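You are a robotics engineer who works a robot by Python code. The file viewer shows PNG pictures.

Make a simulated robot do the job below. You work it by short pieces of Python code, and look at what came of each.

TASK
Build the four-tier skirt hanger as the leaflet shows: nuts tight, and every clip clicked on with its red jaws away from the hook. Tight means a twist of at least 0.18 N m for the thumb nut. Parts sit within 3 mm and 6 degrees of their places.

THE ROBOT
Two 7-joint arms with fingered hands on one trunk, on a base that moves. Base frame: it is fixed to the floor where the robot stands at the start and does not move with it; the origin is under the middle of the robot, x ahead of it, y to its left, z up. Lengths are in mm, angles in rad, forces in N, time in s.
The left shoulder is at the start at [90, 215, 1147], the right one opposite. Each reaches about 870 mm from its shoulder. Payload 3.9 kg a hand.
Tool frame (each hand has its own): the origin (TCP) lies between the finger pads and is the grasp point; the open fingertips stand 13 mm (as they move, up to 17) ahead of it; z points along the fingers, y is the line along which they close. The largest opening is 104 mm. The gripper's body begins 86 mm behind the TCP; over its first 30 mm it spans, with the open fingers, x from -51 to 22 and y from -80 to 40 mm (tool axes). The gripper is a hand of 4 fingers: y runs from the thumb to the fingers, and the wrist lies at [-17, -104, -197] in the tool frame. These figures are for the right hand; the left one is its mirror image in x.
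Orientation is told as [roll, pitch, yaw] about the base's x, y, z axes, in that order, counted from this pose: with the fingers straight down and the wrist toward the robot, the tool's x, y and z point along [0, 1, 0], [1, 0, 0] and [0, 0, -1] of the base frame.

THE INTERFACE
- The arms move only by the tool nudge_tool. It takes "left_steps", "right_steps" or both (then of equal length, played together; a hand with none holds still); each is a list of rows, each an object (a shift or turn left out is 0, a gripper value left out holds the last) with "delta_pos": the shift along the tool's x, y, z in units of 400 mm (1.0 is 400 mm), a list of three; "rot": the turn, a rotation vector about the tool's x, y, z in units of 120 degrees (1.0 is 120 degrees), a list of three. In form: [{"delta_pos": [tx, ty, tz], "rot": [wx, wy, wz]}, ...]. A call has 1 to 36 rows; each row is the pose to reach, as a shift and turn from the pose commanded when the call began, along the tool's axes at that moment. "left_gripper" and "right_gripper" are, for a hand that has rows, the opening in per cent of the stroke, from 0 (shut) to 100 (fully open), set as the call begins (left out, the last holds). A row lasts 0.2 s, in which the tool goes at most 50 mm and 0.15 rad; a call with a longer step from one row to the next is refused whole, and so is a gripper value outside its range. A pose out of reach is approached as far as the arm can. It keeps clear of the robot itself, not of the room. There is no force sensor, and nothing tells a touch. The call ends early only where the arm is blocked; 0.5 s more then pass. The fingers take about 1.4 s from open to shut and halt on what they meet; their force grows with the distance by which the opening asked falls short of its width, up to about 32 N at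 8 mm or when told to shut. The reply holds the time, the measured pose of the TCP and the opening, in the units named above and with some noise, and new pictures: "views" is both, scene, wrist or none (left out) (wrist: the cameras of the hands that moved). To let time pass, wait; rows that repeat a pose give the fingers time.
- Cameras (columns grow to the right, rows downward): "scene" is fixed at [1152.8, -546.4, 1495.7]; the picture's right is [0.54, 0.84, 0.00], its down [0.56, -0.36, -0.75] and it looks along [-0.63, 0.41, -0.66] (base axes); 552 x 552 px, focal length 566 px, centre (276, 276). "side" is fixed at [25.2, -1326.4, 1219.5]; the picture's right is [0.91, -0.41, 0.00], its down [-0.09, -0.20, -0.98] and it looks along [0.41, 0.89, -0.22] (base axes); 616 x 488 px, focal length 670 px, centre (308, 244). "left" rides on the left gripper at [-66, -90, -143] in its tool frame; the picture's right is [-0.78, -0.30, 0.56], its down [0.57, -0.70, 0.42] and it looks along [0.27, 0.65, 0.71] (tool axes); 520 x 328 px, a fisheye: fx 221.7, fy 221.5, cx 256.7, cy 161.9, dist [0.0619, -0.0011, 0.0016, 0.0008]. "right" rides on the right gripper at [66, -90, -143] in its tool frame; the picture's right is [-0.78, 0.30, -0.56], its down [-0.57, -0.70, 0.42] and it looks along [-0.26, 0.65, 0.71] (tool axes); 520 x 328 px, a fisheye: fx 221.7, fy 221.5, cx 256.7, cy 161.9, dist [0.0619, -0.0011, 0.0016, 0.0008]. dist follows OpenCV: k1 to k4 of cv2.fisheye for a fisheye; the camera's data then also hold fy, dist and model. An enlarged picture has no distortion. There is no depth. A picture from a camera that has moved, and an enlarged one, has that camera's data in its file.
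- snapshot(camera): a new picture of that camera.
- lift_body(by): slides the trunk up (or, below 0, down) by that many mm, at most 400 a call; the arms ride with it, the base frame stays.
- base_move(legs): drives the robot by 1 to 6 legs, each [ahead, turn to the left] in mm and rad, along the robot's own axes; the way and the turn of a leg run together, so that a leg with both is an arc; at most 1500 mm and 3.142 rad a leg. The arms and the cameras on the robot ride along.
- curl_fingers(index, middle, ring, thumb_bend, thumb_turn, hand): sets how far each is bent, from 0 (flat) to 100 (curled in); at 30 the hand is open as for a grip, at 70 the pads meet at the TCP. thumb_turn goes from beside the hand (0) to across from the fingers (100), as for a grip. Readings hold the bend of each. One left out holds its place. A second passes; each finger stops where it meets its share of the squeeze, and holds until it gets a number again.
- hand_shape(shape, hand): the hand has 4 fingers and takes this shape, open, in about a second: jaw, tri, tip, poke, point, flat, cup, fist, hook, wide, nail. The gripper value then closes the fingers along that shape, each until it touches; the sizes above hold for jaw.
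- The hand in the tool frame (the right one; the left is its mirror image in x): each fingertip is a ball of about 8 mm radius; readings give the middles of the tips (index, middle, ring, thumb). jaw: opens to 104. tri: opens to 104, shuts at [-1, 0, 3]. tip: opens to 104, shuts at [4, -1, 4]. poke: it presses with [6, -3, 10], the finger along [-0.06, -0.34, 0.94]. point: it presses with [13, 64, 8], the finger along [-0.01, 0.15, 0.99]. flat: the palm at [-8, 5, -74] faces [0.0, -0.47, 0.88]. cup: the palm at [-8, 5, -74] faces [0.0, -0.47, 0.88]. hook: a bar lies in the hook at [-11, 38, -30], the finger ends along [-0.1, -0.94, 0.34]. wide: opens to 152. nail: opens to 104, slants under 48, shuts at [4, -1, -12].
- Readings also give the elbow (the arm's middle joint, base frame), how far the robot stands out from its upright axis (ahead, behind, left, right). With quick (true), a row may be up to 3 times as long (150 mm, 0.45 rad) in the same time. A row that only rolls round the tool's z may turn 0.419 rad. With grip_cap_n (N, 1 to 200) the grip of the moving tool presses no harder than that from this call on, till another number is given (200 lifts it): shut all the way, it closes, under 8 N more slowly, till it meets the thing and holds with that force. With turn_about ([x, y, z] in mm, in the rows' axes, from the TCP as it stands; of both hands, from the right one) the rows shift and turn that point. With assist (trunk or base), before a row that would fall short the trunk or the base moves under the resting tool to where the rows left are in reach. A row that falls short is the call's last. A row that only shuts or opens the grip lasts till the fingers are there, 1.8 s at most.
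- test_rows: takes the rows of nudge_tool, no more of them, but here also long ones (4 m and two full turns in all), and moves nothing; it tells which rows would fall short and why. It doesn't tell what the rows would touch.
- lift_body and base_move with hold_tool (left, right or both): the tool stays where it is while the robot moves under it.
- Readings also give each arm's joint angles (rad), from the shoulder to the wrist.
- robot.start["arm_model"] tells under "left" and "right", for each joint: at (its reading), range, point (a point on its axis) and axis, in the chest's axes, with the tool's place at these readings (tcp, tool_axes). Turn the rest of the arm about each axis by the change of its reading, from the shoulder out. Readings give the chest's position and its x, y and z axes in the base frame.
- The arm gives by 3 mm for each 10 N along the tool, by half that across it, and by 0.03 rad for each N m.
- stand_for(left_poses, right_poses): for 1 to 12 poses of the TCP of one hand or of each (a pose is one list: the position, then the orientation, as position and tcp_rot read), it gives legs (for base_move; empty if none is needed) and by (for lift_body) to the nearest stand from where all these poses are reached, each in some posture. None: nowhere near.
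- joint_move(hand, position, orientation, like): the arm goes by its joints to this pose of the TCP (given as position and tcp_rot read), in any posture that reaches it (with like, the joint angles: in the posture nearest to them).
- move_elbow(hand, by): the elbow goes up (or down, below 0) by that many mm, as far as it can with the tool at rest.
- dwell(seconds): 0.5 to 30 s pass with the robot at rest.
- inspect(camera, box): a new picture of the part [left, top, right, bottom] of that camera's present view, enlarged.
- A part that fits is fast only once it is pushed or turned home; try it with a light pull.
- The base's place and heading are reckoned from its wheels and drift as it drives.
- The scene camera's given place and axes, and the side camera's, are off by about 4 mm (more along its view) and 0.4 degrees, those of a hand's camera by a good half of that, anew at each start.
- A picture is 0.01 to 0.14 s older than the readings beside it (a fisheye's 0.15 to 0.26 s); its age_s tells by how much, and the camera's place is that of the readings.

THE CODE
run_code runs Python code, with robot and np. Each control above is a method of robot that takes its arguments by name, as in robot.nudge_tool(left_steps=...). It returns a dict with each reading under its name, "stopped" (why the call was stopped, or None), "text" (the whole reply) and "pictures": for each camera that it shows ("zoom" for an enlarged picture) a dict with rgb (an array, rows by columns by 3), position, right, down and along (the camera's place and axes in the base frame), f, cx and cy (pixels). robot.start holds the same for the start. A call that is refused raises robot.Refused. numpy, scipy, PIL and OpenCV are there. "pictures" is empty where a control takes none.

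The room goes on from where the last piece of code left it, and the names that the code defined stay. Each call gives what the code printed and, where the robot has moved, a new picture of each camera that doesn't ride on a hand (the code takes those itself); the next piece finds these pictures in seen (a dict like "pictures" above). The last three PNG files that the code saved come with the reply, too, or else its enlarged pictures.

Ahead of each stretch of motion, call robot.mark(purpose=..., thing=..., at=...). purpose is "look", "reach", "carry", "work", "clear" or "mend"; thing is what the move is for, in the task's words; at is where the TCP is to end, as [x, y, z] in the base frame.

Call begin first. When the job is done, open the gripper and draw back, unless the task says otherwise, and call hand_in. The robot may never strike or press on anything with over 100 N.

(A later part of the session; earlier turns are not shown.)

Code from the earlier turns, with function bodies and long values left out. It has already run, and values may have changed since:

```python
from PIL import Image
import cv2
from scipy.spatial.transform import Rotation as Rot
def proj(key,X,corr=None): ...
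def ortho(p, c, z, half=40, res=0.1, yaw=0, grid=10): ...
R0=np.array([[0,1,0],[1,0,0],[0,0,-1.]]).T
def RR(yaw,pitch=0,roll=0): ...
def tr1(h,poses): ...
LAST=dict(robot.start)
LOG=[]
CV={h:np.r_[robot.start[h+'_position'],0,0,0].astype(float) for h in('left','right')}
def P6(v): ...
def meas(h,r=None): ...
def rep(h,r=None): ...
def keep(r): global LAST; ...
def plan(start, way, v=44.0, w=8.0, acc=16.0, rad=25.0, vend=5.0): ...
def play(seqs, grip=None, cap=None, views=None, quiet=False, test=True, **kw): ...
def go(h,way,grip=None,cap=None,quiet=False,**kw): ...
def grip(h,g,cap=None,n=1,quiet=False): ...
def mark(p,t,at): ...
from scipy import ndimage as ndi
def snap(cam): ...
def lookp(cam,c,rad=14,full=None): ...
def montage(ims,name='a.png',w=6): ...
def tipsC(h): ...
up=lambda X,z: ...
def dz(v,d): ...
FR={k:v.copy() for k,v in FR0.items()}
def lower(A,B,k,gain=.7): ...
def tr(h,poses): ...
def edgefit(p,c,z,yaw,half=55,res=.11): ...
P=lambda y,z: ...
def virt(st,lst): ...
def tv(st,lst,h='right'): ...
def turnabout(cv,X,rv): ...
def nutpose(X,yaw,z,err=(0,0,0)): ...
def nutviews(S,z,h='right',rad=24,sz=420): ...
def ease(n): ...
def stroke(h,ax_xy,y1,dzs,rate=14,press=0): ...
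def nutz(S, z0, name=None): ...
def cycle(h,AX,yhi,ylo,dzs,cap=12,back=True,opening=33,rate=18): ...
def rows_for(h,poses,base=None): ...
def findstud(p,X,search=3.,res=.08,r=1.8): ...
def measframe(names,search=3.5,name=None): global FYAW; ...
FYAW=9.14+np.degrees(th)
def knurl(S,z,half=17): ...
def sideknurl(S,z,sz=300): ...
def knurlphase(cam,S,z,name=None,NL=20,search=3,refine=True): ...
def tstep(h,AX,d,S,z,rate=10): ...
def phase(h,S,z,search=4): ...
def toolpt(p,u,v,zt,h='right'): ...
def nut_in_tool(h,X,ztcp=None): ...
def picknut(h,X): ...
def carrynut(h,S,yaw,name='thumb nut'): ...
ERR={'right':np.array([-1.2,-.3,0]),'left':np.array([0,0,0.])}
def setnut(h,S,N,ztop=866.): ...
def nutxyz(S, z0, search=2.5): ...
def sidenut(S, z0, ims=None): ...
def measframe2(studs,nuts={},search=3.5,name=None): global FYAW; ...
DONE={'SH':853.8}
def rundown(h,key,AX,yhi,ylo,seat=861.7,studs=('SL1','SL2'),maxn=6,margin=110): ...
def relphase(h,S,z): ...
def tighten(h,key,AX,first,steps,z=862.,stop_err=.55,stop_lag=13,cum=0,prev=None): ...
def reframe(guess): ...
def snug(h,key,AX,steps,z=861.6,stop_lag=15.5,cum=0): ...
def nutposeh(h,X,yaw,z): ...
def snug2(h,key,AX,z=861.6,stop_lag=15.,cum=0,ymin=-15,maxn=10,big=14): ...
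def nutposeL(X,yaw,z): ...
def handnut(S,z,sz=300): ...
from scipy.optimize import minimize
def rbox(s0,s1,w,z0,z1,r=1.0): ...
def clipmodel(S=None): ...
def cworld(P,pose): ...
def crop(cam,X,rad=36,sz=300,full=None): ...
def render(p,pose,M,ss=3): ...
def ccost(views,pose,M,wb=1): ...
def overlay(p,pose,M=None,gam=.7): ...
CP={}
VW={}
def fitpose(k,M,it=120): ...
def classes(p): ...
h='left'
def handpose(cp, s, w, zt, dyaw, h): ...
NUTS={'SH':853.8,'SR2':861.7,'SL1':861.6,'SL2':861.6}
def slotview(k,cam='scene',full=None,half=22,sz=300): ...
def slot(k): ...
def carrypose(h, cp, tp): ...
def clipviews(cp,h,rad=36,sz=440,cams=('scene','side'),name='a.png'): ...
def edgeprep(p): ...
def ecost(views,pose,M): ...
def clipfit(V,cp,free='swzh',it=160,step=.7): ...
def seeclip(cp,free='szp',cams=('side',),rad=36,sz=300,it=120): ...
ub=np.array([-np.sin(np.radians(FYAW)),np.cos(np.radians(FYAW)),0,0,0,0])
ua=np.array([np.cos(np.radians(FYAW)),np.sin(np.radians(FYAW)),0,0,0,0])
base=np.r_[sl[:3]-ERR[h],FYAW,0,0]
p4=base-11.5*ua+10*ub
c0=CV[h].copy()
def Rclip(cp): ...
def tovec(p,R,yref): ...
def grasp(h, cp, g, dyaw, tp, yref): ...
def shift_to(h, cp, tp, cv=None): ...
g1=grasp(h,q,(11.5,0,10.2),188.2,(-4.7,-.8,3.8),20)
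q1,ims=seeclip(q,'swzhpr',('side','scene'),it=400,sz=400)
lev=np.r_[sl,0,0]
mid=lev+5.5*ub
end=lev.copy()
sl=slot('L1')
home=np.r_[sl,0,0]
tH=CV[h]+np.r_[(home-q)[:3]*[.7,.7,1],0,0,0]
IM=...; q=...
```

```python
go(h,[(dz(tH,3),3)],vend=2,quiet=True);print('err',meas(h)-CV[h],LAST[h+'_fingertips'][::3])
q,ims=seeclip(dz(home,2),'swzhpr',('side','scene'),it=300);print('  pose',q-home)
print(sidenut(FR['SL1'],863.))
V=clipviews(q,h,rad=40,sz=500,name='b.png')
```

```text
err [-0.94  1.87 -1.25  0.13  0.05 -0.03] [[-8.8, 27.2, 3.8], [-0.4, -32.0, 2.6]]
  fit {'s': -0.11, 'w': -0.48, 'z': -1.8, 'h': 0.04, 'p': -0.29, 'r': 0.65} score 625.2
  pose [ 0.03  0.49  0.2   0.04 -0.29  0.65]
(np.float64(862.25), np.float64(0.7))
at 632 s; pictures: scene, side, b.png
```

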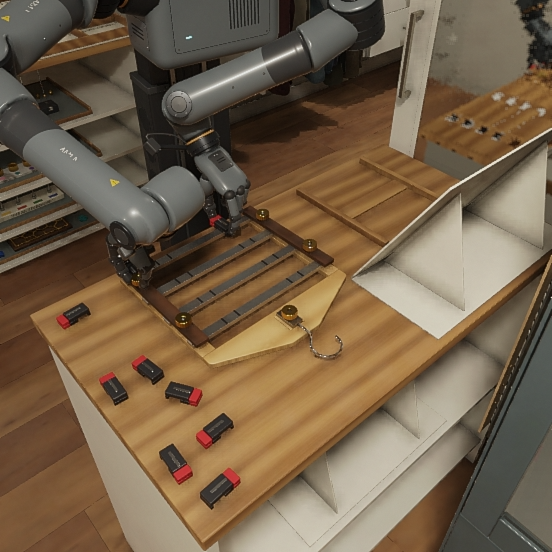

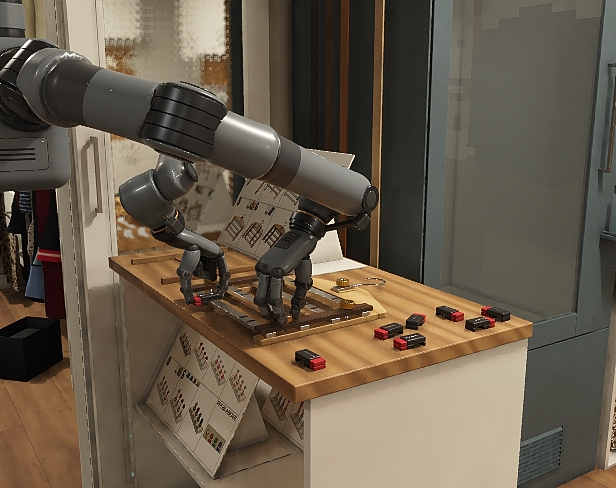

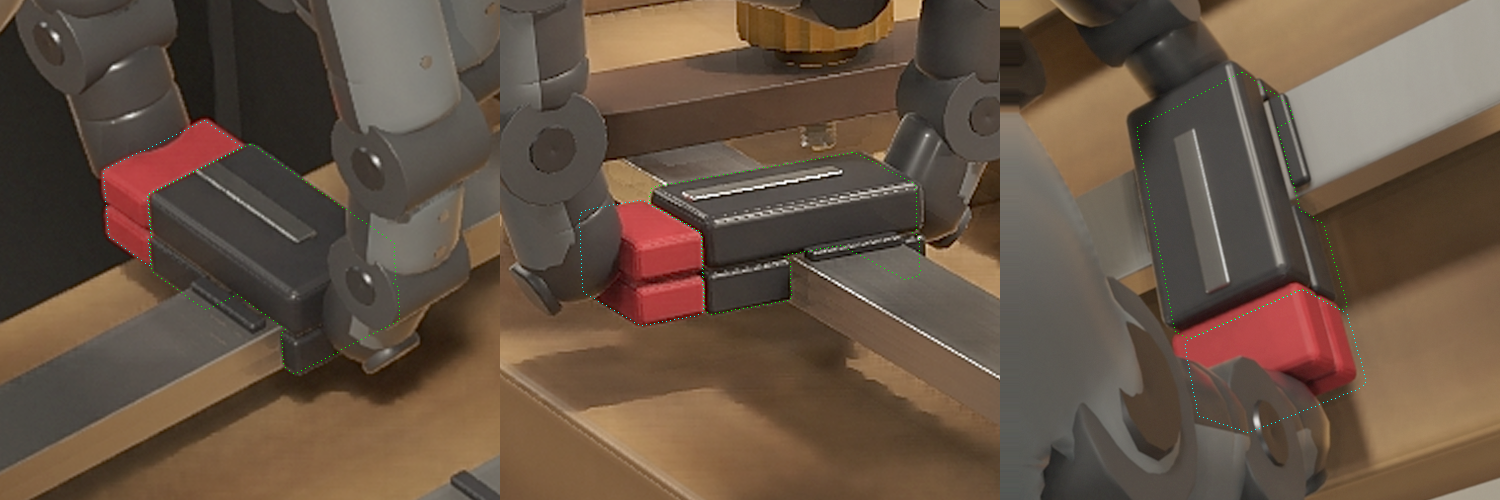

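```python
print({k:v for k,v in robot.start.items() if k.startswith('left') or k.startswith('chest')})
prev=None
for r in LOG:
    if 'left_position' in r:
        p=np.array(r['left_position'])
        if prev is None or np.linalg.norm(p-prev)>60:print(r['time'],p,np.round(np.degrees(r['left_tcp_rot'])),r['left_elbow'],r['left_joint angles']);prev=p
print(LAST['left_elbow'],LAST['left_joint angles'])
```

```text
{'left_position': [539.4, -90.2, 1143.5], 'left_tcp_rot': [0.0, 0.001, 0.001], 'left_opening': 103.6, 'left_shape': 'jaw', 'left_bend': [30.0, 30.0, 30.0, 30.0, 98.0], 'left_fingertips': [[-11.5, 59.2, 2.7], [10.4, 60.0, 4.3], [35.5, 59.3, -0.1], [-0.5, -60.1, 0.7]], 'left_joint angles': [1.848, 0.613, -1.059, 1.396, -1.878, 1.665, -2.009], 'left_elbow': [358.9, 250.8, 1254.4], 'chest position': [0.9, 0.1, 1122.1], 'chest axes': [[1.0, 0.0, -0.0002], [0.0, 1.0, 0.0002], [0.0002, -0.0002, 1.0]]}
3.0 [ 539.9  -89.9 1314.2] [0. 0. 0.] [358.2, 249.7, 1422.9] [1.852, 0.614, -1.061, 1.396, -1.874, 1.665, -2.009]
92.4 [ 539.3  -90.1 1244.2] [0. 0. 0.] [357.2, 248.8, 1356.3] [1.845, 0.613, -1.059, 1.398, -1.88, 1.663, -2.007]
200.3 [339.9 -81.8 867.4] [  0.  -0. -40.] [364.3, 304.1, 1188.2] [1.323, 0.639, -1.573, 2.147, -2.531, 1.107, -1.801]
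427.6 [358.1 -23.1 853.1] [-0. -0. -0.] [349.1, 308.8, 1150.9] [1.157, 0.614, -1.524, 2.145, -2.644, 1.576, -1.302]
437.7 [373.7 -74.7 879.9] [  -0.    0. -145.] [360.8, 285.4, 1160.0] [1.22, 0.538, -1.506, 1.44, -1.101, 1.173, 1.531]
512.4 [426.3 -13.4 852.2] [  -0.   -0. -160.] [365.9, 282.0, 1171.2] [1.286, 0.536, -1.639, 1.232, -0.977, 1.342, 1.094]
517.5 [503.1 -51.7 878.4] [   0.    0. -135.] [369.9, 258.5, 1171.3] [1.309, 0.463, -1.573, 0.995, -0.867, 1.253, 1.325]
594.9 [501.3  -5.7 834.4] [0. 0. 5.] [375.4, 208.8, 1304.2] [1.805, 0.426, -2.093, 1.691, -2.169, 0.93, -1.047]
599.2 [ 347.9 -145.6  858.6] [0. 0. 9.] [345.5, 78.6, 1288.8] [1.888, -0.016, -1.857, 1.637, -1.957, 1.29, -0.798]
[362.3, 138.7, 1186.0] [1.459, 0.072, -1.635, 1.637, -2.29, 1.642, -0.873]
at 632 s; pictures: none, as the robot has not moved
```

```python
PLACED={'L1':'C8'}
TP={'right':(4.0,-1.0,3.6),'left':(-4.0,-1.0,3.6)}
gR=grasp('right',CP['C1'],(16.5,0,12.3),-102,TP['right'],180);print(gR)
mark('reach','clip',gR)
cL=tH.copy();cR=CV['right'].copy()
sL=[cL,cL]+list(plan(cL,[(dz(cL,30),14),np.array([400,-110,1000,10,0,0.]),np.array([530,-30,1240,0,0,0.])],rad=60))
b=gR.copy();b[2]=cR[2]+26
sR=[cR,cR]+list(plan(cR,[(dz(cR,26),14),(b,30),(dz(gR,30),14)],rad=16))
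play({'left':sL,'right':sR},grip={'left':60,'right':40},cap=12)
h='right';keep(robot.hand_shape(shape='tip',hand=h));rep(h)
measframe2((),DONE,name='c.png')
q,ims=seeclip(slot('L1'),'swzhpr',('side','scene'),it=300);print(q-np.r_[slot('L1'),0,0])
montage(ims,'b.png')
V=clipviews(CP['C1'],h,rad=45)
```

```text
[ 420.63 -466.58  836.    179.64    0.      0.  ]
left t 635.9 meas [ 529.6   -31.   1241.7     0.11    0.06    0.23] err [-0.4  -1.    1.7   0.11  0.06  0.23] open 64.0 stopped None
   tips [[-10.1, 38.3, 3.7], [11.4, -2.7, -45.6], [29.4, -7.1, -53.4], [0.2, -40.5, 2.4]] bend [47.0, 93.0, 95.0, 44.0, 99.0] q [1.841, 0.833, -1.129, 1.595, -1.777, 1.606, -1.995] elbow [340.7, 307.7, 1367.9] chest [0.8, 1.2, 1229.5]
right t 635.9 meas [ 415.5  -467.1   866.8   179.79    0.11    0.17] err [-5.13 -0.52  0.8   0.16  0.11  0.17] open 42.4 stopped None
   tips [[7.7, 27.6, 3.9], [-11.1, 28.0, 2.4], [-28.8, -7.2, -53.8], [0.5, -30.4, 2.7]] bend [55.0, 54.0, 95.0, 53.0, 100.0] q [0.766, 1.358, -1.14, 1.22, -1.503, 1.799, 0.005] elbow [207.1, -482.7, 1199.5] chest [0.8, 1.2, 1229.5]
right t 636.8 meas [ 415.5  -467.    866.8   179.79    0.11    0.17] err [-5.13 -0.42  0.8   0.16  0.11  0.17] open 93.8 stopped None
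   tips [[11.6, 54.1, 3.8], [-11.0, -2.4, -41.2], [-28.8, -7.2, -53.8], [0.2, -58.8, 1.8]] bend [33.0, 90.0, 95.0, 36.0, 98.0] q [0.766, 1.358, -1.14, 1.22, -1.503, 1.799, 0.005] elbow [207.1, -482.7, 1199.5] chest [0.8, 1.3, 1229.5]
frame yaw 9.23 moved [ 0.47 -0.14] [0.17 0.25] resid 0.26
  fit {'s': 0.5, 'w': 0.05, 'z': -0.3, 'h': 0.43, 'p': -0.46, 'r': 0.4} score 728.3
[-0.49 -0.13 -0.3   0.43 -0.46  0.4 ]
at 641 s; pictures: scene, side, c.png, b.png, a.png
```

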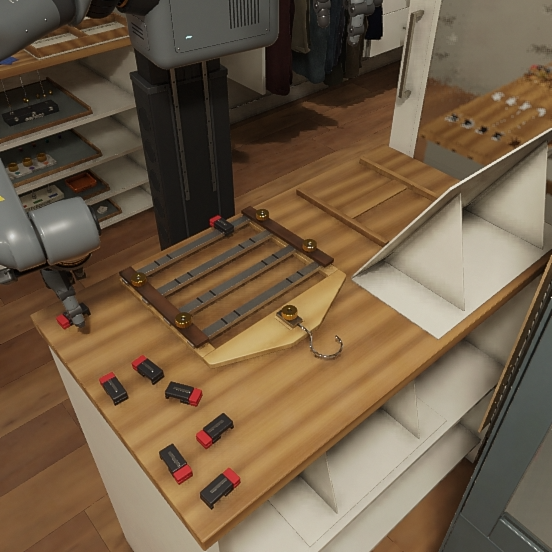

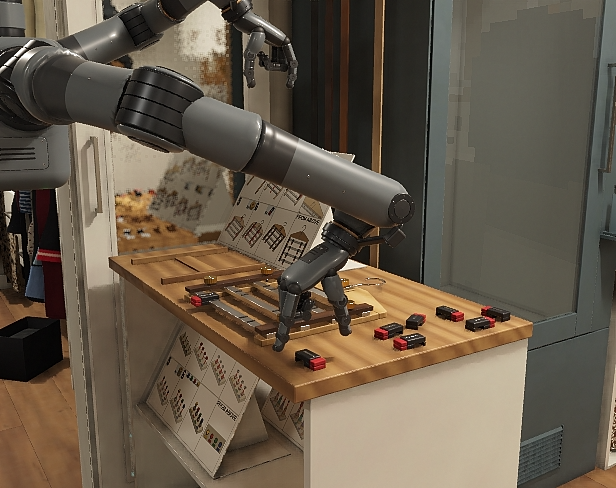

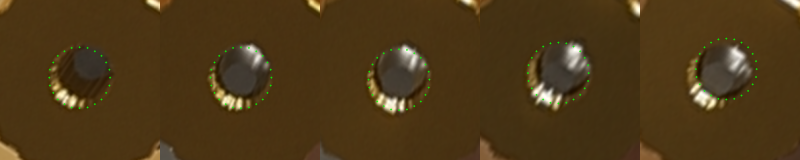

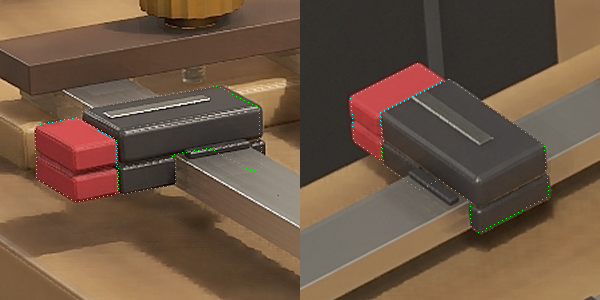

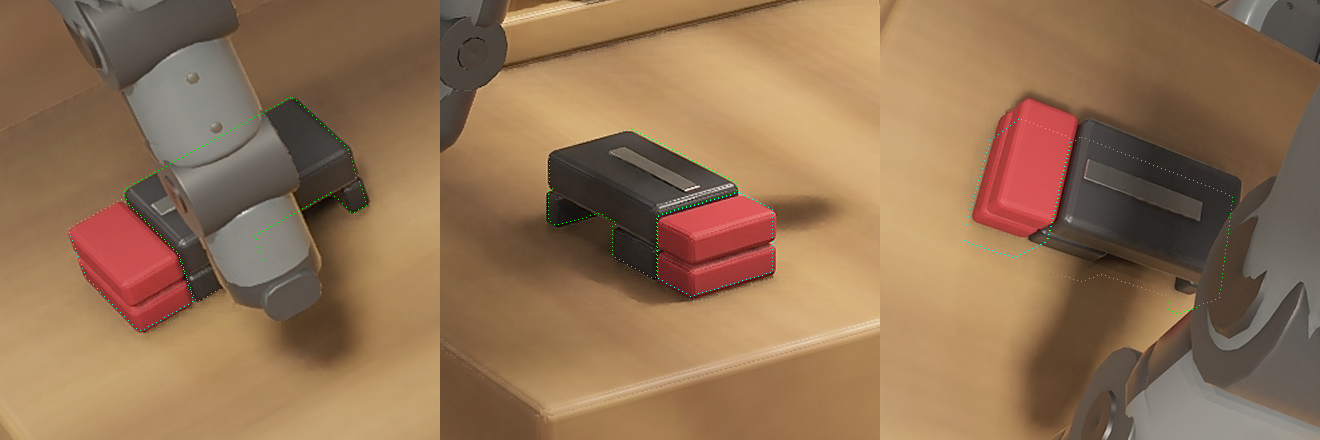

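```python
def handerr(h,cp):
    # where the hand camera sees a clip of known pose: the true hand minus the commanded one
    c=cworld(np.array([11.5,0,6.]),cp);V=[crop(h,c,45,300)];best=None
    M=clipmodel();vv=[(V[0],classes(V[0]))]
    r=minimize(lambda d:ccost(vv,np.r_[cp[:4]]+[d[0],d[1],0,0],M,.3),np.zeros(2),method='Nelder-Mead',options=dict(initial_simplex=np.r_[np.zeros((1,2)),np.eye(2)*2],maxfev=60))
    q=clipfit(V,np.r_[cp[:4]]+[r.x[0],r.x[1],0,0],'swh',120)
    return (meas(h)-CV[h])[:2]-(q-np.r_[cp[:4],0,0])[:2],overlay(V[0],q)
e,im=handerr(h,CP['C1']);print('true-CV',e);Image.fromarray(im).save('b.png')
go(h,[(dz(gR,10),7),(gR,5)],grip=33,cap=12,rad=2,vend=3,quiet=True);grip(h,0,cap=24)
q,ims=seeclip(CP['C1'],'swzhpr',('side','scene'),it=300);print(q-np.r_[CP['C1'],0,0])
V=clipviews(q,h,rad=36);qG=q.copy();print((tipsC(h)-q[:3])@Rclip(q))
```

```text
fit {'s': 0.54, 'w': 0.17, 'h': 0.17} score 309.6
true-CV [-0.8  -0.04]
right t 647.9 meas [ 418.2  -467.4   835.2   179.79    0.11    0.17] err [-2.43 -0.82 -0.8   0.16  0.11  0.17] open 13.4 stopped None
   tips [[8.4, 12.2, 3.9], [-11.3, -3.1, -52.3], [-29.9, -7.5, -59.5], [-5.1, -17.3, 2.4]] bend [67.0, 97.0, 99.0, 63.0, 100.0] q [0.749, 1.297, -1.157, 1.152, -1.525, 1.758, -0.014] elbow [214.2, -475.5, 1181.5] chest [0.8, 1.3, 1229.5]
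  fit {'s': -1.87, 'w': -3.15, 'z': -0.46, 'h': 15.92, 'p': -1.65, 'r': -0.77} score 573.5
[-3.46  1.19 -0.46 15.92 -1.65 -0.77]
[[ 16.87 -14.69  11.78]
 [  8.25   7.29  68.56]
 [ -5.91  19.78  76.34]
 [ 18.8   17.67  13.67]]
at 648 s; pictures: scene, side, b.png, a.png
```

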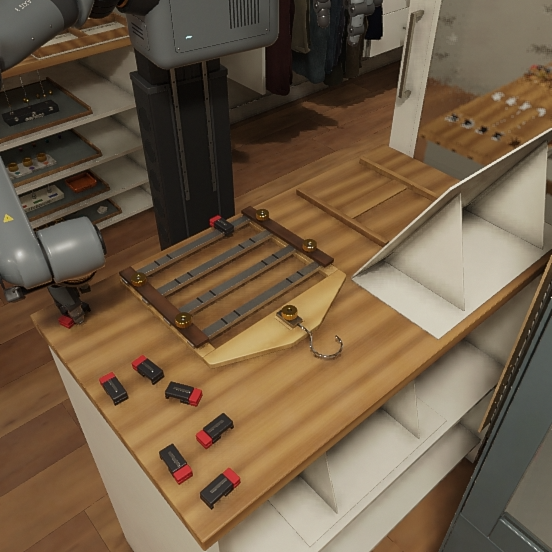

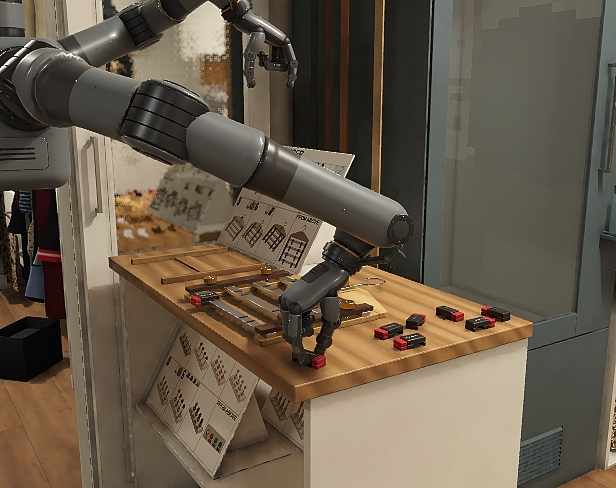

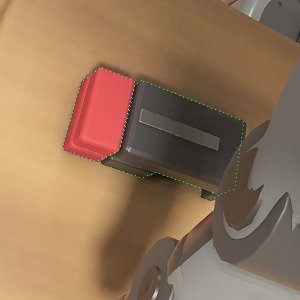

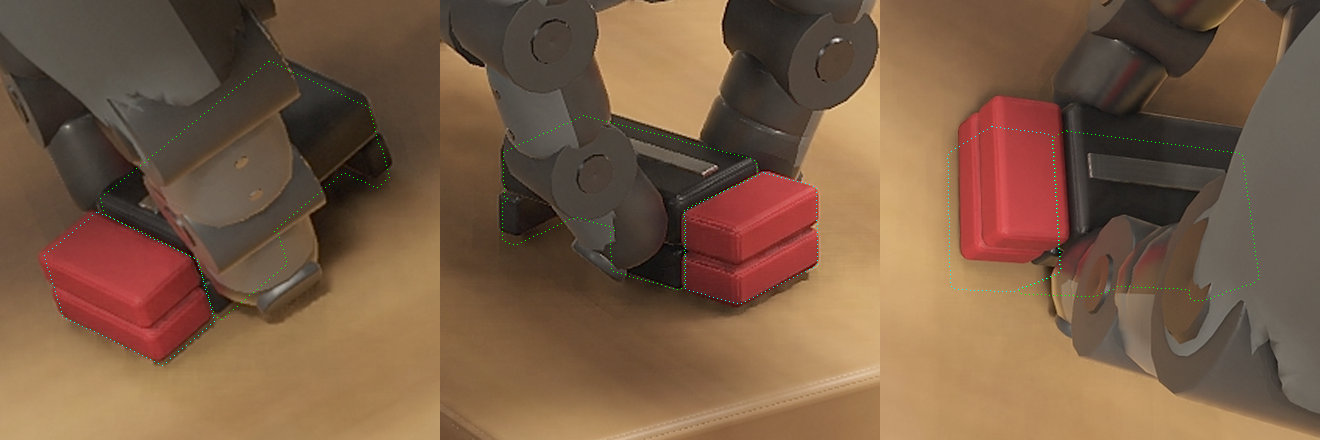

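```python
def seeclip2(cp,cams=('side','scene'),tries=((0,0,0,0,0,0),),rad=36,sz=300,it=300,free='swzhpr'):
    cp=np.r_[cp,np.zeros(6-len(cp))];c=cworld(np.array([11.5,0,6.]),cp);V=[crop(k,c,rad,sz) for k in cams];vv=[(p,edgeprep(p)) for p in V];M=clipmodel();out=[]
    for d in tries:
        q=clipfit(V,cp+np.array(d),free,it);out.append((ecost(vv,q,M),len(out),q))
    q=min(out)[2];return q,[overlay(p,q) for p in V]
q,ims=seeclip2(qG,tries=((0,0,1.5,-2,4,0),(0,1,1.5,-3,5,3),(0,1,1,-4,3,-3)));print(q-np.r_[CP['C1'],0,0])
V=clipviews(q,h,rad=36);qG=q.copy();print((tipsC(h)-q[:3])@Rclip(q))
```

```text
fit {'s': -0.18, 'w': -0.1, 'z': -0.18, 'h': 1.52, 'p': -1.77, 'r': 1.01} score 642.3
  fit {'s': 0.78, 'w': -0.44, 'z': -0.19, 'h': 2.45, 'p': -2.89, 'r': -2.07} score 642.4
  fit {'s': 0.73, 'w': -0.5, 'z': 0.33, 'h': 3.58, 'p': -0.74, 'r': 4.16} score 642.3
[-3.54  1.3   0.85 15.37  0.46  0.16]
[[ 16.71 -14.32  11.32]
 [  5.8    8.48  67.38]
 [ -8.75  20.96  74.43]
 [ 18.27  18.09  12.75]]
at 648 s; pictures: a.png
```

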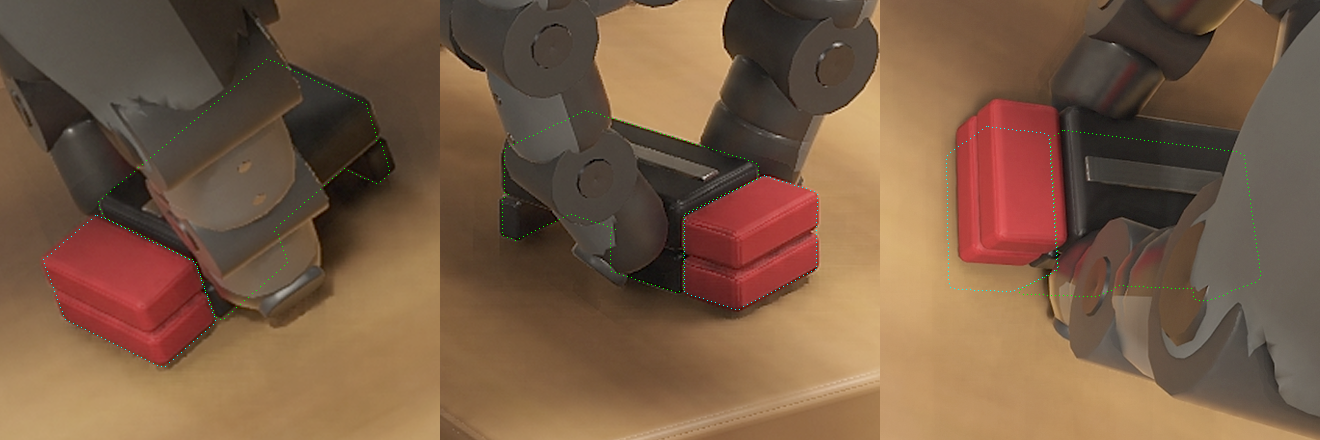

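```python
def ridges(k,full):
    s=slot(k);half=22;sz=440;r=sz/2/half;p=lookp('scene',up(s[:3],840),half,full)
    g=np.log(ortho(p,s,840.7,half=half,res=1/r,yaw=FYAW,grid=0).astype(np.float32).mean(-1)+15)
    def box(ds,dw):
        T=np.zeros_like(g);return T
    a=cv2.blur(g,(int(3.2*r),int(15.5*r)));b=cv2.blur(g,(int(2.2*r),int(15.5*r)))
    o=int(round(13.25*r));e=int(round(3.4*r));n=int(4*r);c=sz//2;sl_=lambda A,dj:A[c-n:c+n,c-n+dj:c+n+dj]
    S=sum(np.minimum(sl_(b,sg*o+e),sl_(b,sg*o-e))-sl_(a,sg*o) for sg in(-1,1));S=cv2.GaussianBlur(S,(0,0),2)
    i,j=np.unravel_index(S.argmax(),S.shape);dw=-(j-n+.5)/r
    prof=sum(g[:,c-n+j+sg*o-8:c-n+j+sg*o+8].mean(1) for sg in(-1,1));d=np.gradient(ndi.gaussian_filter1d(prof,2))
    i0=c-int(12*r)+d[c-int(12*r):c-int(4*r)].argmin();i1=c+int(4*r)+d[c+int(4*r):c+int(12*r)].argmax()
    ds=-((i0+i1)/2+.5-c)/r;th=np.radians(FYAW)
    return s[:2]+ds*np.array([np.cos(th),np.sin(th)])+dw*np.array([-np.sin(th),np.cos(th)]),round(float(S.max()),2),round((i1-i0)/r,1)
fs=snap('scene')
for k in('L2','L3','L4','R1','R2','R3','R4'):
    X,sc,ln=ridges(k,fs);print(k,X-slot(k)[:2],sc,ln)
sl=slot('L2');sl[:2]=ridges('L2',fs)[0];home=np.r_[sl,0,0]
qq=qG.copy();qq[3]+=360
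t=shift_to(h,qq,home);print(t)
c0=CV[h].copy();a=dz(c0,54);b=t.copy();b[2]=a[2]
way=[(dz(c0,14),8),(a,25),(b,44),(dz(t,11.2),10)]
print(tr1(h,[P6(x) for x in plan(c0,way,rad=24)]))
```

```text
L2 [ 0.14 -0.53] 0.99 16.8
L3 [-0.55 -0.34] 1.04 16.7
L4 [-0.35 -0.31] 1.07 16.5
R1 [-0.6  -0.35] 1.04 17.0
R2 [-0.13 -0.48] 0.97 16.9
R3 [-0.45 -0.33] 1.07 16.7
R4 [-0.32 -0.2 ] 1.09 16.6
[ 411.76 -135.55  847.97   71.86    0.07    0.48]
every row is in reach
at 648 s; pictures: scene, side, 2619_zoom.png, 2620_zoom.png, 2621_zoom.png
```

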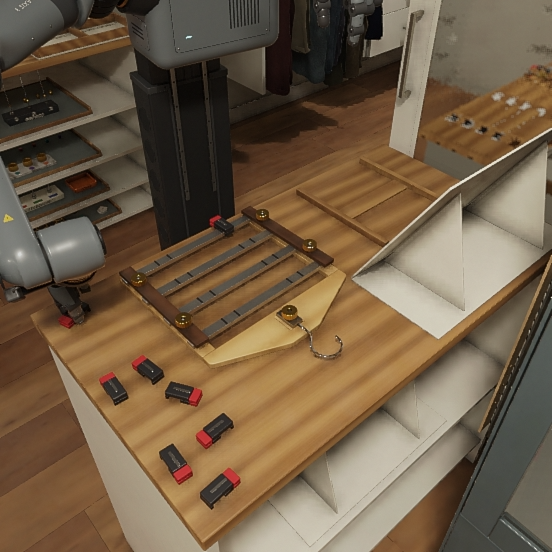

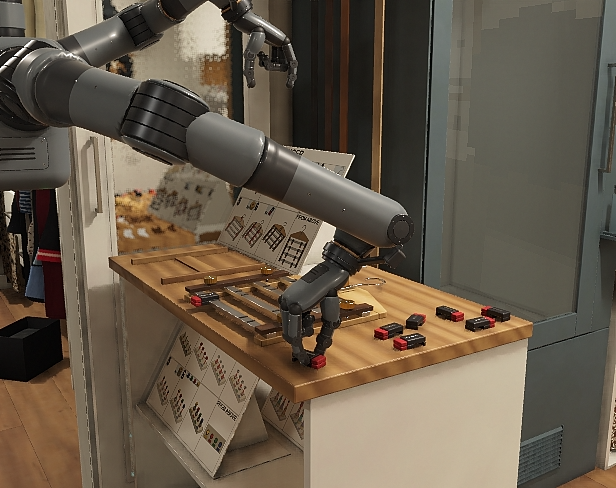

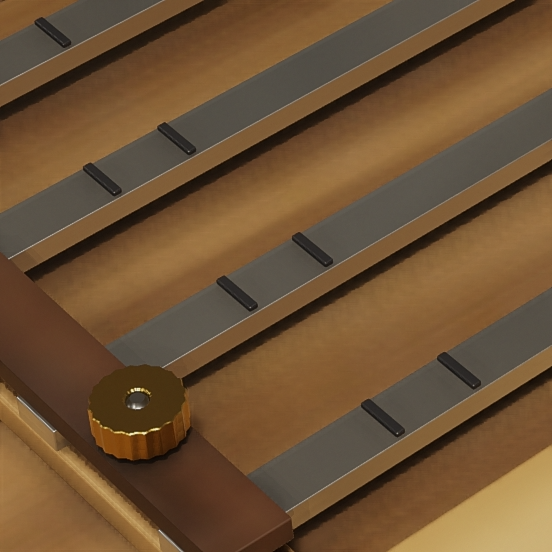

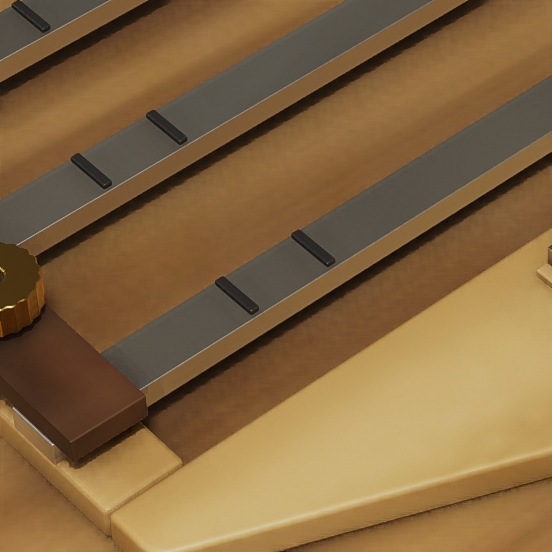

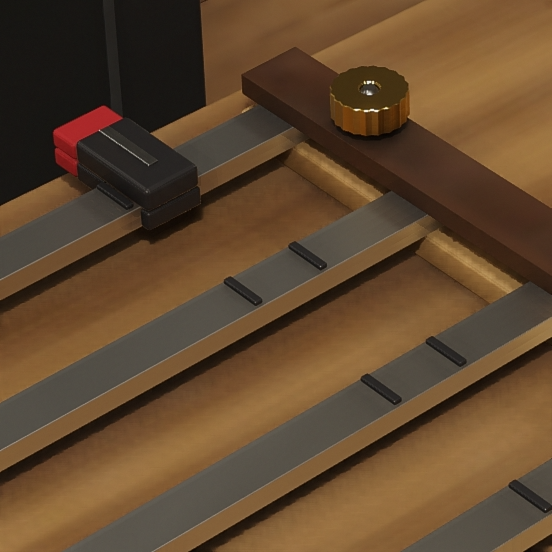

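```python
mark('carry','clip',t)
go(h,way,rad=24)
q,ims=seeclip2(dz(home,11.2),tries=((0,0,0,0,0,0),(0,0,0,2,2,0)));print(q-home)
V=clipviews(q,h,rad=36);print((tipsC(h)-q[:3])@Rclip(q))
```

```text
right t 652.8 meas [ 407.9  -134.8   859.9    71.91    0.11    0.63] err [-3.86  0.75  0.73  0.04  0.04  0.15] open 12.5 stopped None
   tips [[7.5, 12.7, 4.4], [-11.3, -1.8, -57.0], [-30.3, -4.5, -64.7], [-0.9, -17.3, 2.3]] bend [65.0, 100.0, 100.0, 63.0, 100.0] q [0.62, 1.342, -1.124, 1.955, -1.431, 0.614, 2.36] elbow [193.0, -487.2, 1178.8] chest [-0.8, -0.3, 1229.7]
  fit {'s': 1.7, 'w': 2.2, 'z': -1.71, 'h': 0.88, 'p': -1.8, 'r': 2.12} score 432.5
  fit {'s': 3.82, 'w': 1.62, 'z': -1.76, 'h': -7.31, 'p': -4.87, 'r': 8.19} score 506.8
[-3.43 -2.34  9.44 -5.31 -2.87  8.19]
[[ 12.59 -14.51  14.18]
 [  3.19  14.72  72.41]
 [-13.07  25.47  79.32]
 [ 16.16  16.41  11.63]]
at 653 s; pictures: scene, side, a.png
```

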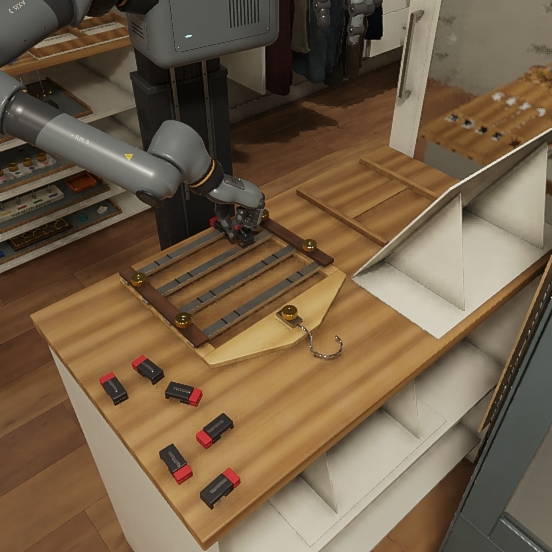

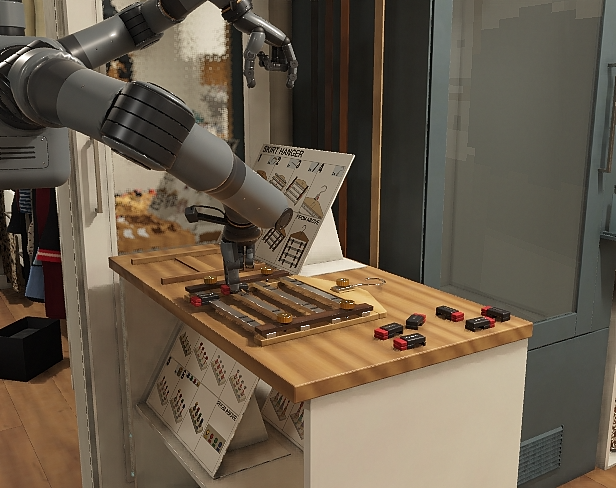

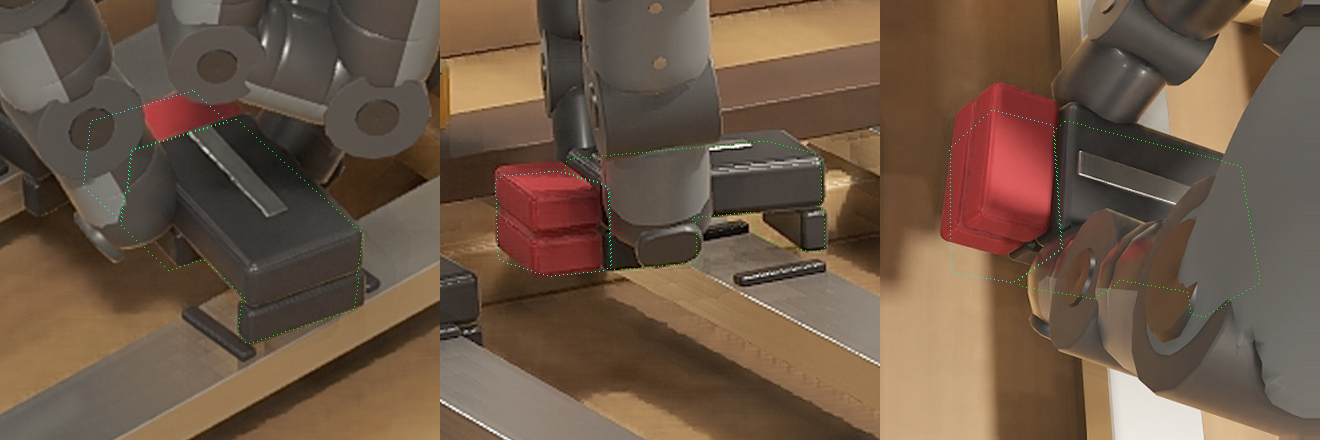

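```python
STR=np.array([[-2.9,-2.3,16.5],[22.3,-2.3,16.5],[22.3,2.3,16.5],[-2.9,2.3,16.5]])
def stripemask(p,pose,ss=3):
    n=p['rgb'].shape[0];im=np.zeros((n*ss,n*ss),np.uint8);uv=proj(p,cworld(STR,pose))*ss-.5
    cv2.fillConvexPoly(im,np.round(uv*16).astype(np.int32),1,cv2.LINE_8,4);return cv2.resize(im.astype(np.float32),(n,n),interpolation=cv2.INTER_AREA)
def ecost(views,pose,M):
    e=0
    for p,(gx,gy) in views:
        b,r=render(p,pose,M,3)
        for m,wt in((b+r,1),(r,1),(stripemask(p,pose),.8)):
            m=cv2.GaussianBlur(m,(0,0),.8);mx=cv2.Sobel(m,-1,1,0)/8;my=cv2.Sobel(m,-1,0,1)/8;a=np.hypot(mx,my);i=a>.01
            d=(gx[i]*(mx[i]/a[i])[:,None]+gy[i]*(my[i]/a[i])[:,None]);e-=wt*(a[i]*((d*d).sum(-1))**.25).sum()
    return e
_ov=overlay
def overlay(p,pose,M=None,gam=.7):
    b,r=render(p,pose,M or clipmodel());im=(255*(p['rgb']/255.)**gam).astype(np.uint8).copy()
    for m,col in((b,(0,255,0)),(r,(0,255,255)),(stripemask(p,pose),(255,255,0))):
        cs,_=cv2.findContours((m>.5).astype(np.uint8),cv2.RETR_LIST,cv2.CHAIN_APPROX_NONE)
        for c in cs:
            for u,v in c[::4,0]:im[v,u]=col
    return im
# calibrate the stripe on clips that lie free
VS=[(k,[(p,edgeprep(p)) for p,_ in VW[k]]) for k in('C3','C5','C7','C4')];M=clipmodel()
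def setstr(x):
    global STR;STR=np.array([[x[0],-x[2],x[3]],[x[1],-x[2],x[3]],[x[1],x[2],x[3]],[x[0],x[2],x[3]]])
def f(x):setstr(x);return sum(ecost(v,CP[k],M) for k,v in VS)
x0=np.array([-2.9,22.3,2.3,16.5]);r=minimize(f,x0,method='Nelder-Mead',options=dict(initial_simplex=x0+np.r_[np.zeros((1,4)),np.eye(4)*.6],maxfev=90));setstr(r.x);print(r.x)
q,ims=seeclip2(dz(home,11.2),tries=((-3,-1,-1,-9,0,0),(-2.5,0,0,-8,0,0),(-3.4,-1.5,-1,-10,-2,3),(-2,1,0,-11,0,0)));print(q-home)
V=clipviews(q,h,rad=36);print((tipsC(h)-q[:3])@Rclip(q))
```

```text
[-3.63 24.02  1.97 16.23]
  fit {'s': -0.19, 'w': -0.1, 'z': -0.15, 'h': -1.27, 'p': -1.53, 'r': 2.97} score 674.2
  fit {'s': 0.29, 'w': 0.82, 'z': -1.16, 'h': -2.24, 'p': -1.46, 'r': 2.79} score 674.9
  fit {'s': -0.57, 'w': -0.64, 'z': -0.11, 'h': -0.39, 'p': 0.69, 'r': -0.13} score 673.5
  fit {'s': 0.73, 'w': 1.89, 'z': -1.14, 'h': 0.77, 'p': -1.45, 'r': 2.73} score 674.0
[ -2.77  -0.82  10.04 -10.24  -1.46   2.79]
[[ 14.28 -13.18  12.27]
 [  1.63   9.27  72.85]
 [-15.6   17.83  80.43]
 [ 15.12  18.03  12.8 ]]
at 653 s; pictures: a.png
```

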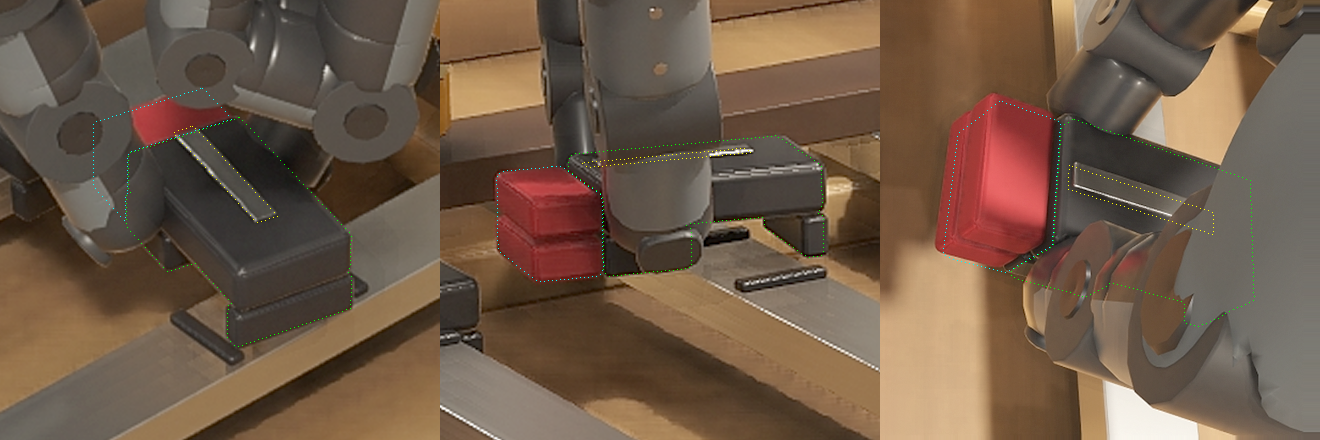

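```python
go(h,[(shift_to(h,q,dz(home,8.5)),12)],vend=4,quiet=True)
q,ims=seeclip2(dz(home,8.5));print(q-home)
assert np.abs((q-home)[:2]).max()<1.2 and np.abs((q-home)[3:]).max()<3
tH=shift_to(h,q,home);mark('work','clip',tH)
go(h,[(dz(tH,7.5),3),(dz(tH,2),3)],rad=.5,vend=2,quiet=True);print('err',meas(h)-CV[h],LAST[h+'_fingertips'][::3])
q,ims=seeclip2(dz(home,2.4));print(q-home)
V=clipviews(q,h,rad=36);print((tipsC(h)-q[:3])@Rclip(q))
```

```text
fit {'s': 0.66, 'w': 0.56, 'z': -0.2, 'h': -2.58, 'p': -0.41, 'r': -0.03} score 687.6
[-0.56 -0.65  8.3  -2.58 -0.41 -0.03]
err [-1.15  0.69  4.12  0.11  0.29 -0.14] [[7.7, 9.3, 5.0], [-0.5, -13.3, 2.1]]
  fit {'s': -0.04, 'w': -0.53, 'z': 1.15, 'h': 5.73, 'p': -4.6, 'r': 6.27} score 496.3
[-0.04  0.53  3.55  5.73 -4.6   6.27]
[[15.1  -9.57  9.9 ]
 [ 7.76 17.06 69.61]
 [-8.25 27.48 77.54]
 [15.45 14.63  8.98]]
at 656 s; pictures: scene, side, a.png
```

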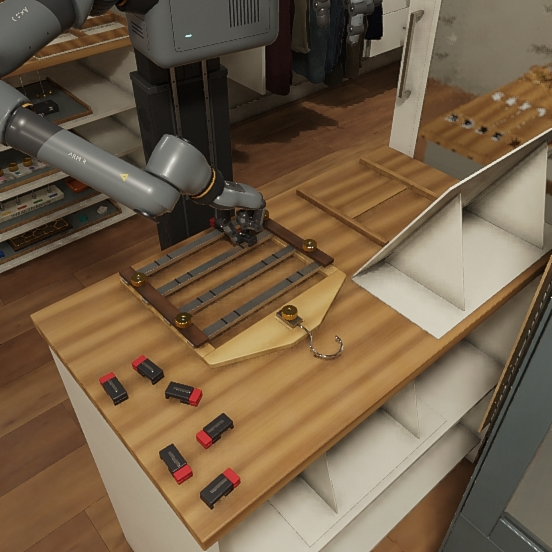

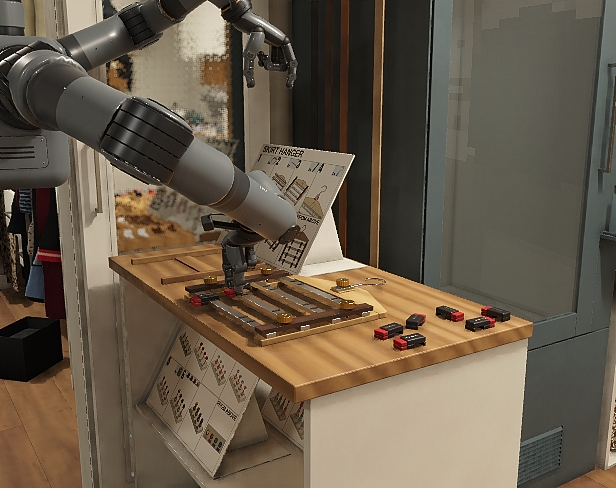

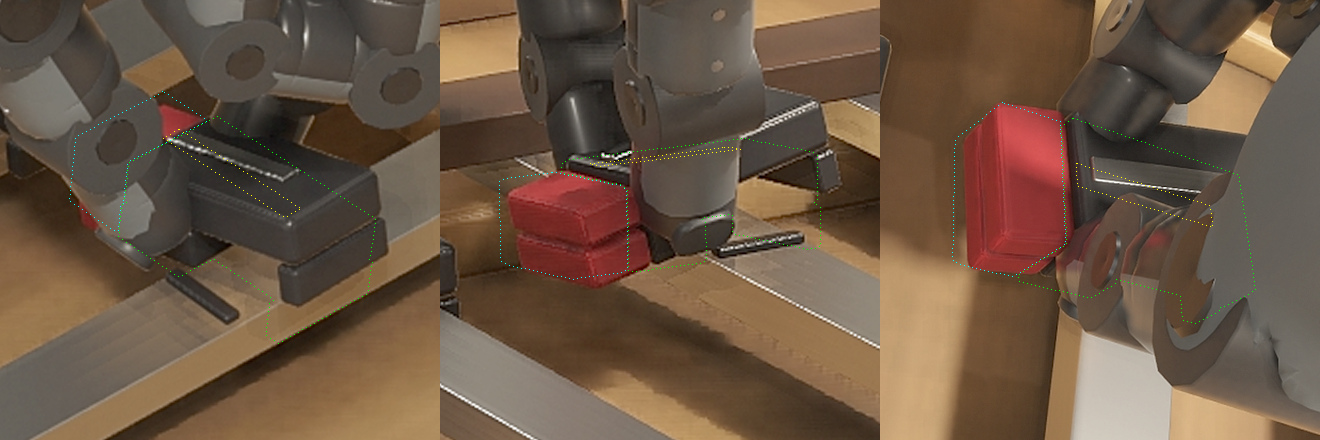

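```python
q,ims=seeclip2(dz(home,7),tries=((2,1,3,3,15,0),(2,1,2,0,12,5),(3,2,4,5,15,-5),(1,0,3,0,18,0)),it=360);print(q-home)
V=clipviews(q,h,rad=36,sz=520);print((tipsC(h)-q[:3])@Rclip(q));rep(h)
fs=snap('scene')
for k in('L3','L4','R2'):
    X,sc,ln=ridges(k,fs);print(k,X-slot(k)[:2],sc,ln)
```

```text
fit {'s': -1.85, 'w': -0.56, 'z': -0.04, 'h': 4.09, 'p': -5.58, 'r': 5.01} score 663.7
  fit {'s': -1.84, 'w': -0.64, 'z': 0.99, 'h': 7.02, 'p': -2.58, 'r': -0.18} score 663.7
  fit {'s': -0.61, 'w': 0.25, 'z': -0.99, 'h': 2.48, 'p': -5.63, 'r': 10.13} score 664.0
  fit {'s': -2.41, 'w': -1.49, 'z': 0.15, 'h': 8.94, 'p': -8.65, 'r': 4.92} score 631.0
[ 3.65  1.91 10.01  7.48  9.37  5.13]
[[ 17.14 -10.16   7.33]
 [ -4.41  15.32  64.03]
 [-21.83  25.72  68.05]
 [ 17.79  14.05   7.04]]
right t 656.2 meas [ 414.   -136.8   855.     84.8    -2.81   -0.63] err [-1.15  0.69  4.12  0.11  0.29 -0.14] open 8.9 stopped None
   tips [[7.7, 9.3, 5.0], [-11.3, -1.8, -57.0], [-30.3, -4.5, -64.7], [-0.5, -13.3, 2.1]] bend [68.0, 100.0, 100.0, 65.0, 100.0] q [0.564, 1.283, -1.073, 1.859, -1.239, 0.723, 1.95] elbow [189.2, -479.6, 1163.0] chest [-0.4, 0.4, 1229.3]
L3 [-0.54 -0.44] 0.98 16.7
L4 [-0.35 -0.31] 1.06 16.5
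R2 [-0.14 -0.38] 0.96 16.9
at 656 s; pictures: a.png
```

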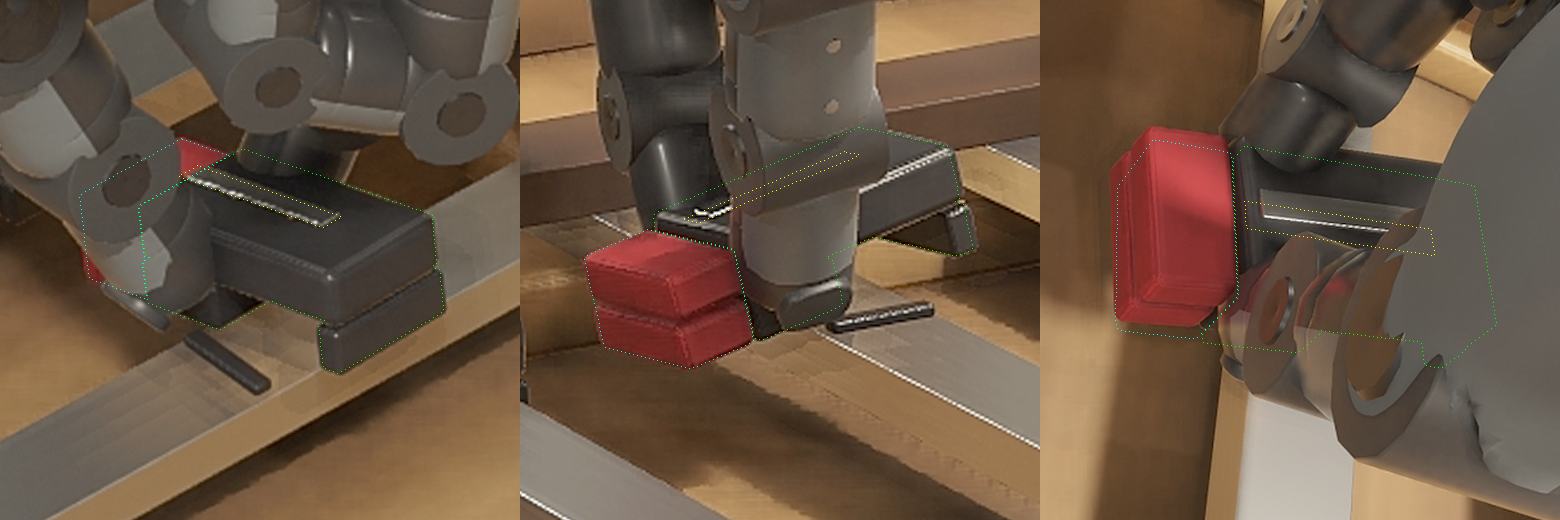

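```python
mark('mend','clip',dz(CV[h],10))
go(h,[(dz(CV[h],9),3)],vend=2,cap=12)
q,ims=seeclip2(q+[0,0,4,0,0,0],tries=((0,0,0,0,0,0),(-1,0,0,-4,0,-3),(-2,-1,-1,-6,-3,-3)),it=360);print(q-home)
V=clipviews(q,h,rad=36,sz=520);print((tipsC(h)-q[:3])@Rclip(q))
```

```text
right t 657.5 meas [ 412.   -136.7   860.2    84.86   -2.75   -0.52] err [-3.15  0.79  0.32  0.17  0.35 -0.02] open 9.6 stopped None
   tips [[7.7, 9.3, 5.0], [-11.3, -1.8, -57.0], [-30.3, -4.5, -64.7], [4.9, -16.1, 2.6]] bend [68.0, 100.0, 100.0, 65.0, 99.0] q [0.569, 1.295, -1.068, 1.873, -1.236, 0.728, 1.958] elbow [192.3, -481.3, 1164.4] chest [0.8, 1.1, 1229.9]
  fit {'s': -0.39, 'w': -0.09, 'z': -1.52, 'h': 0.21, 'p': 0.27, 'r': 5.89} score 420.5
  fit {'s': 6.07, 'w': 5.39, 'z': -1.82, 'h': -4.15, 'p': -8.7, 'r': -4.42} score 536.0
  fit {'s': 4.61, 'w': 4.59, 'z': -0.92, 'h': -2.08, 'p': -5.73, 'r': -4.55} score 535.5
[-2.09 -4.69 12.19 -0.67  0.67 -2.3 ]
[[ 12.52 -14.2    9.92]
 [ -2.66   1.78  71.91]
 [-20.38   9.04  79.71]
 [ 15.92  11.15  12.03]]
at 657 s; pictures: scene, side, a.png
```

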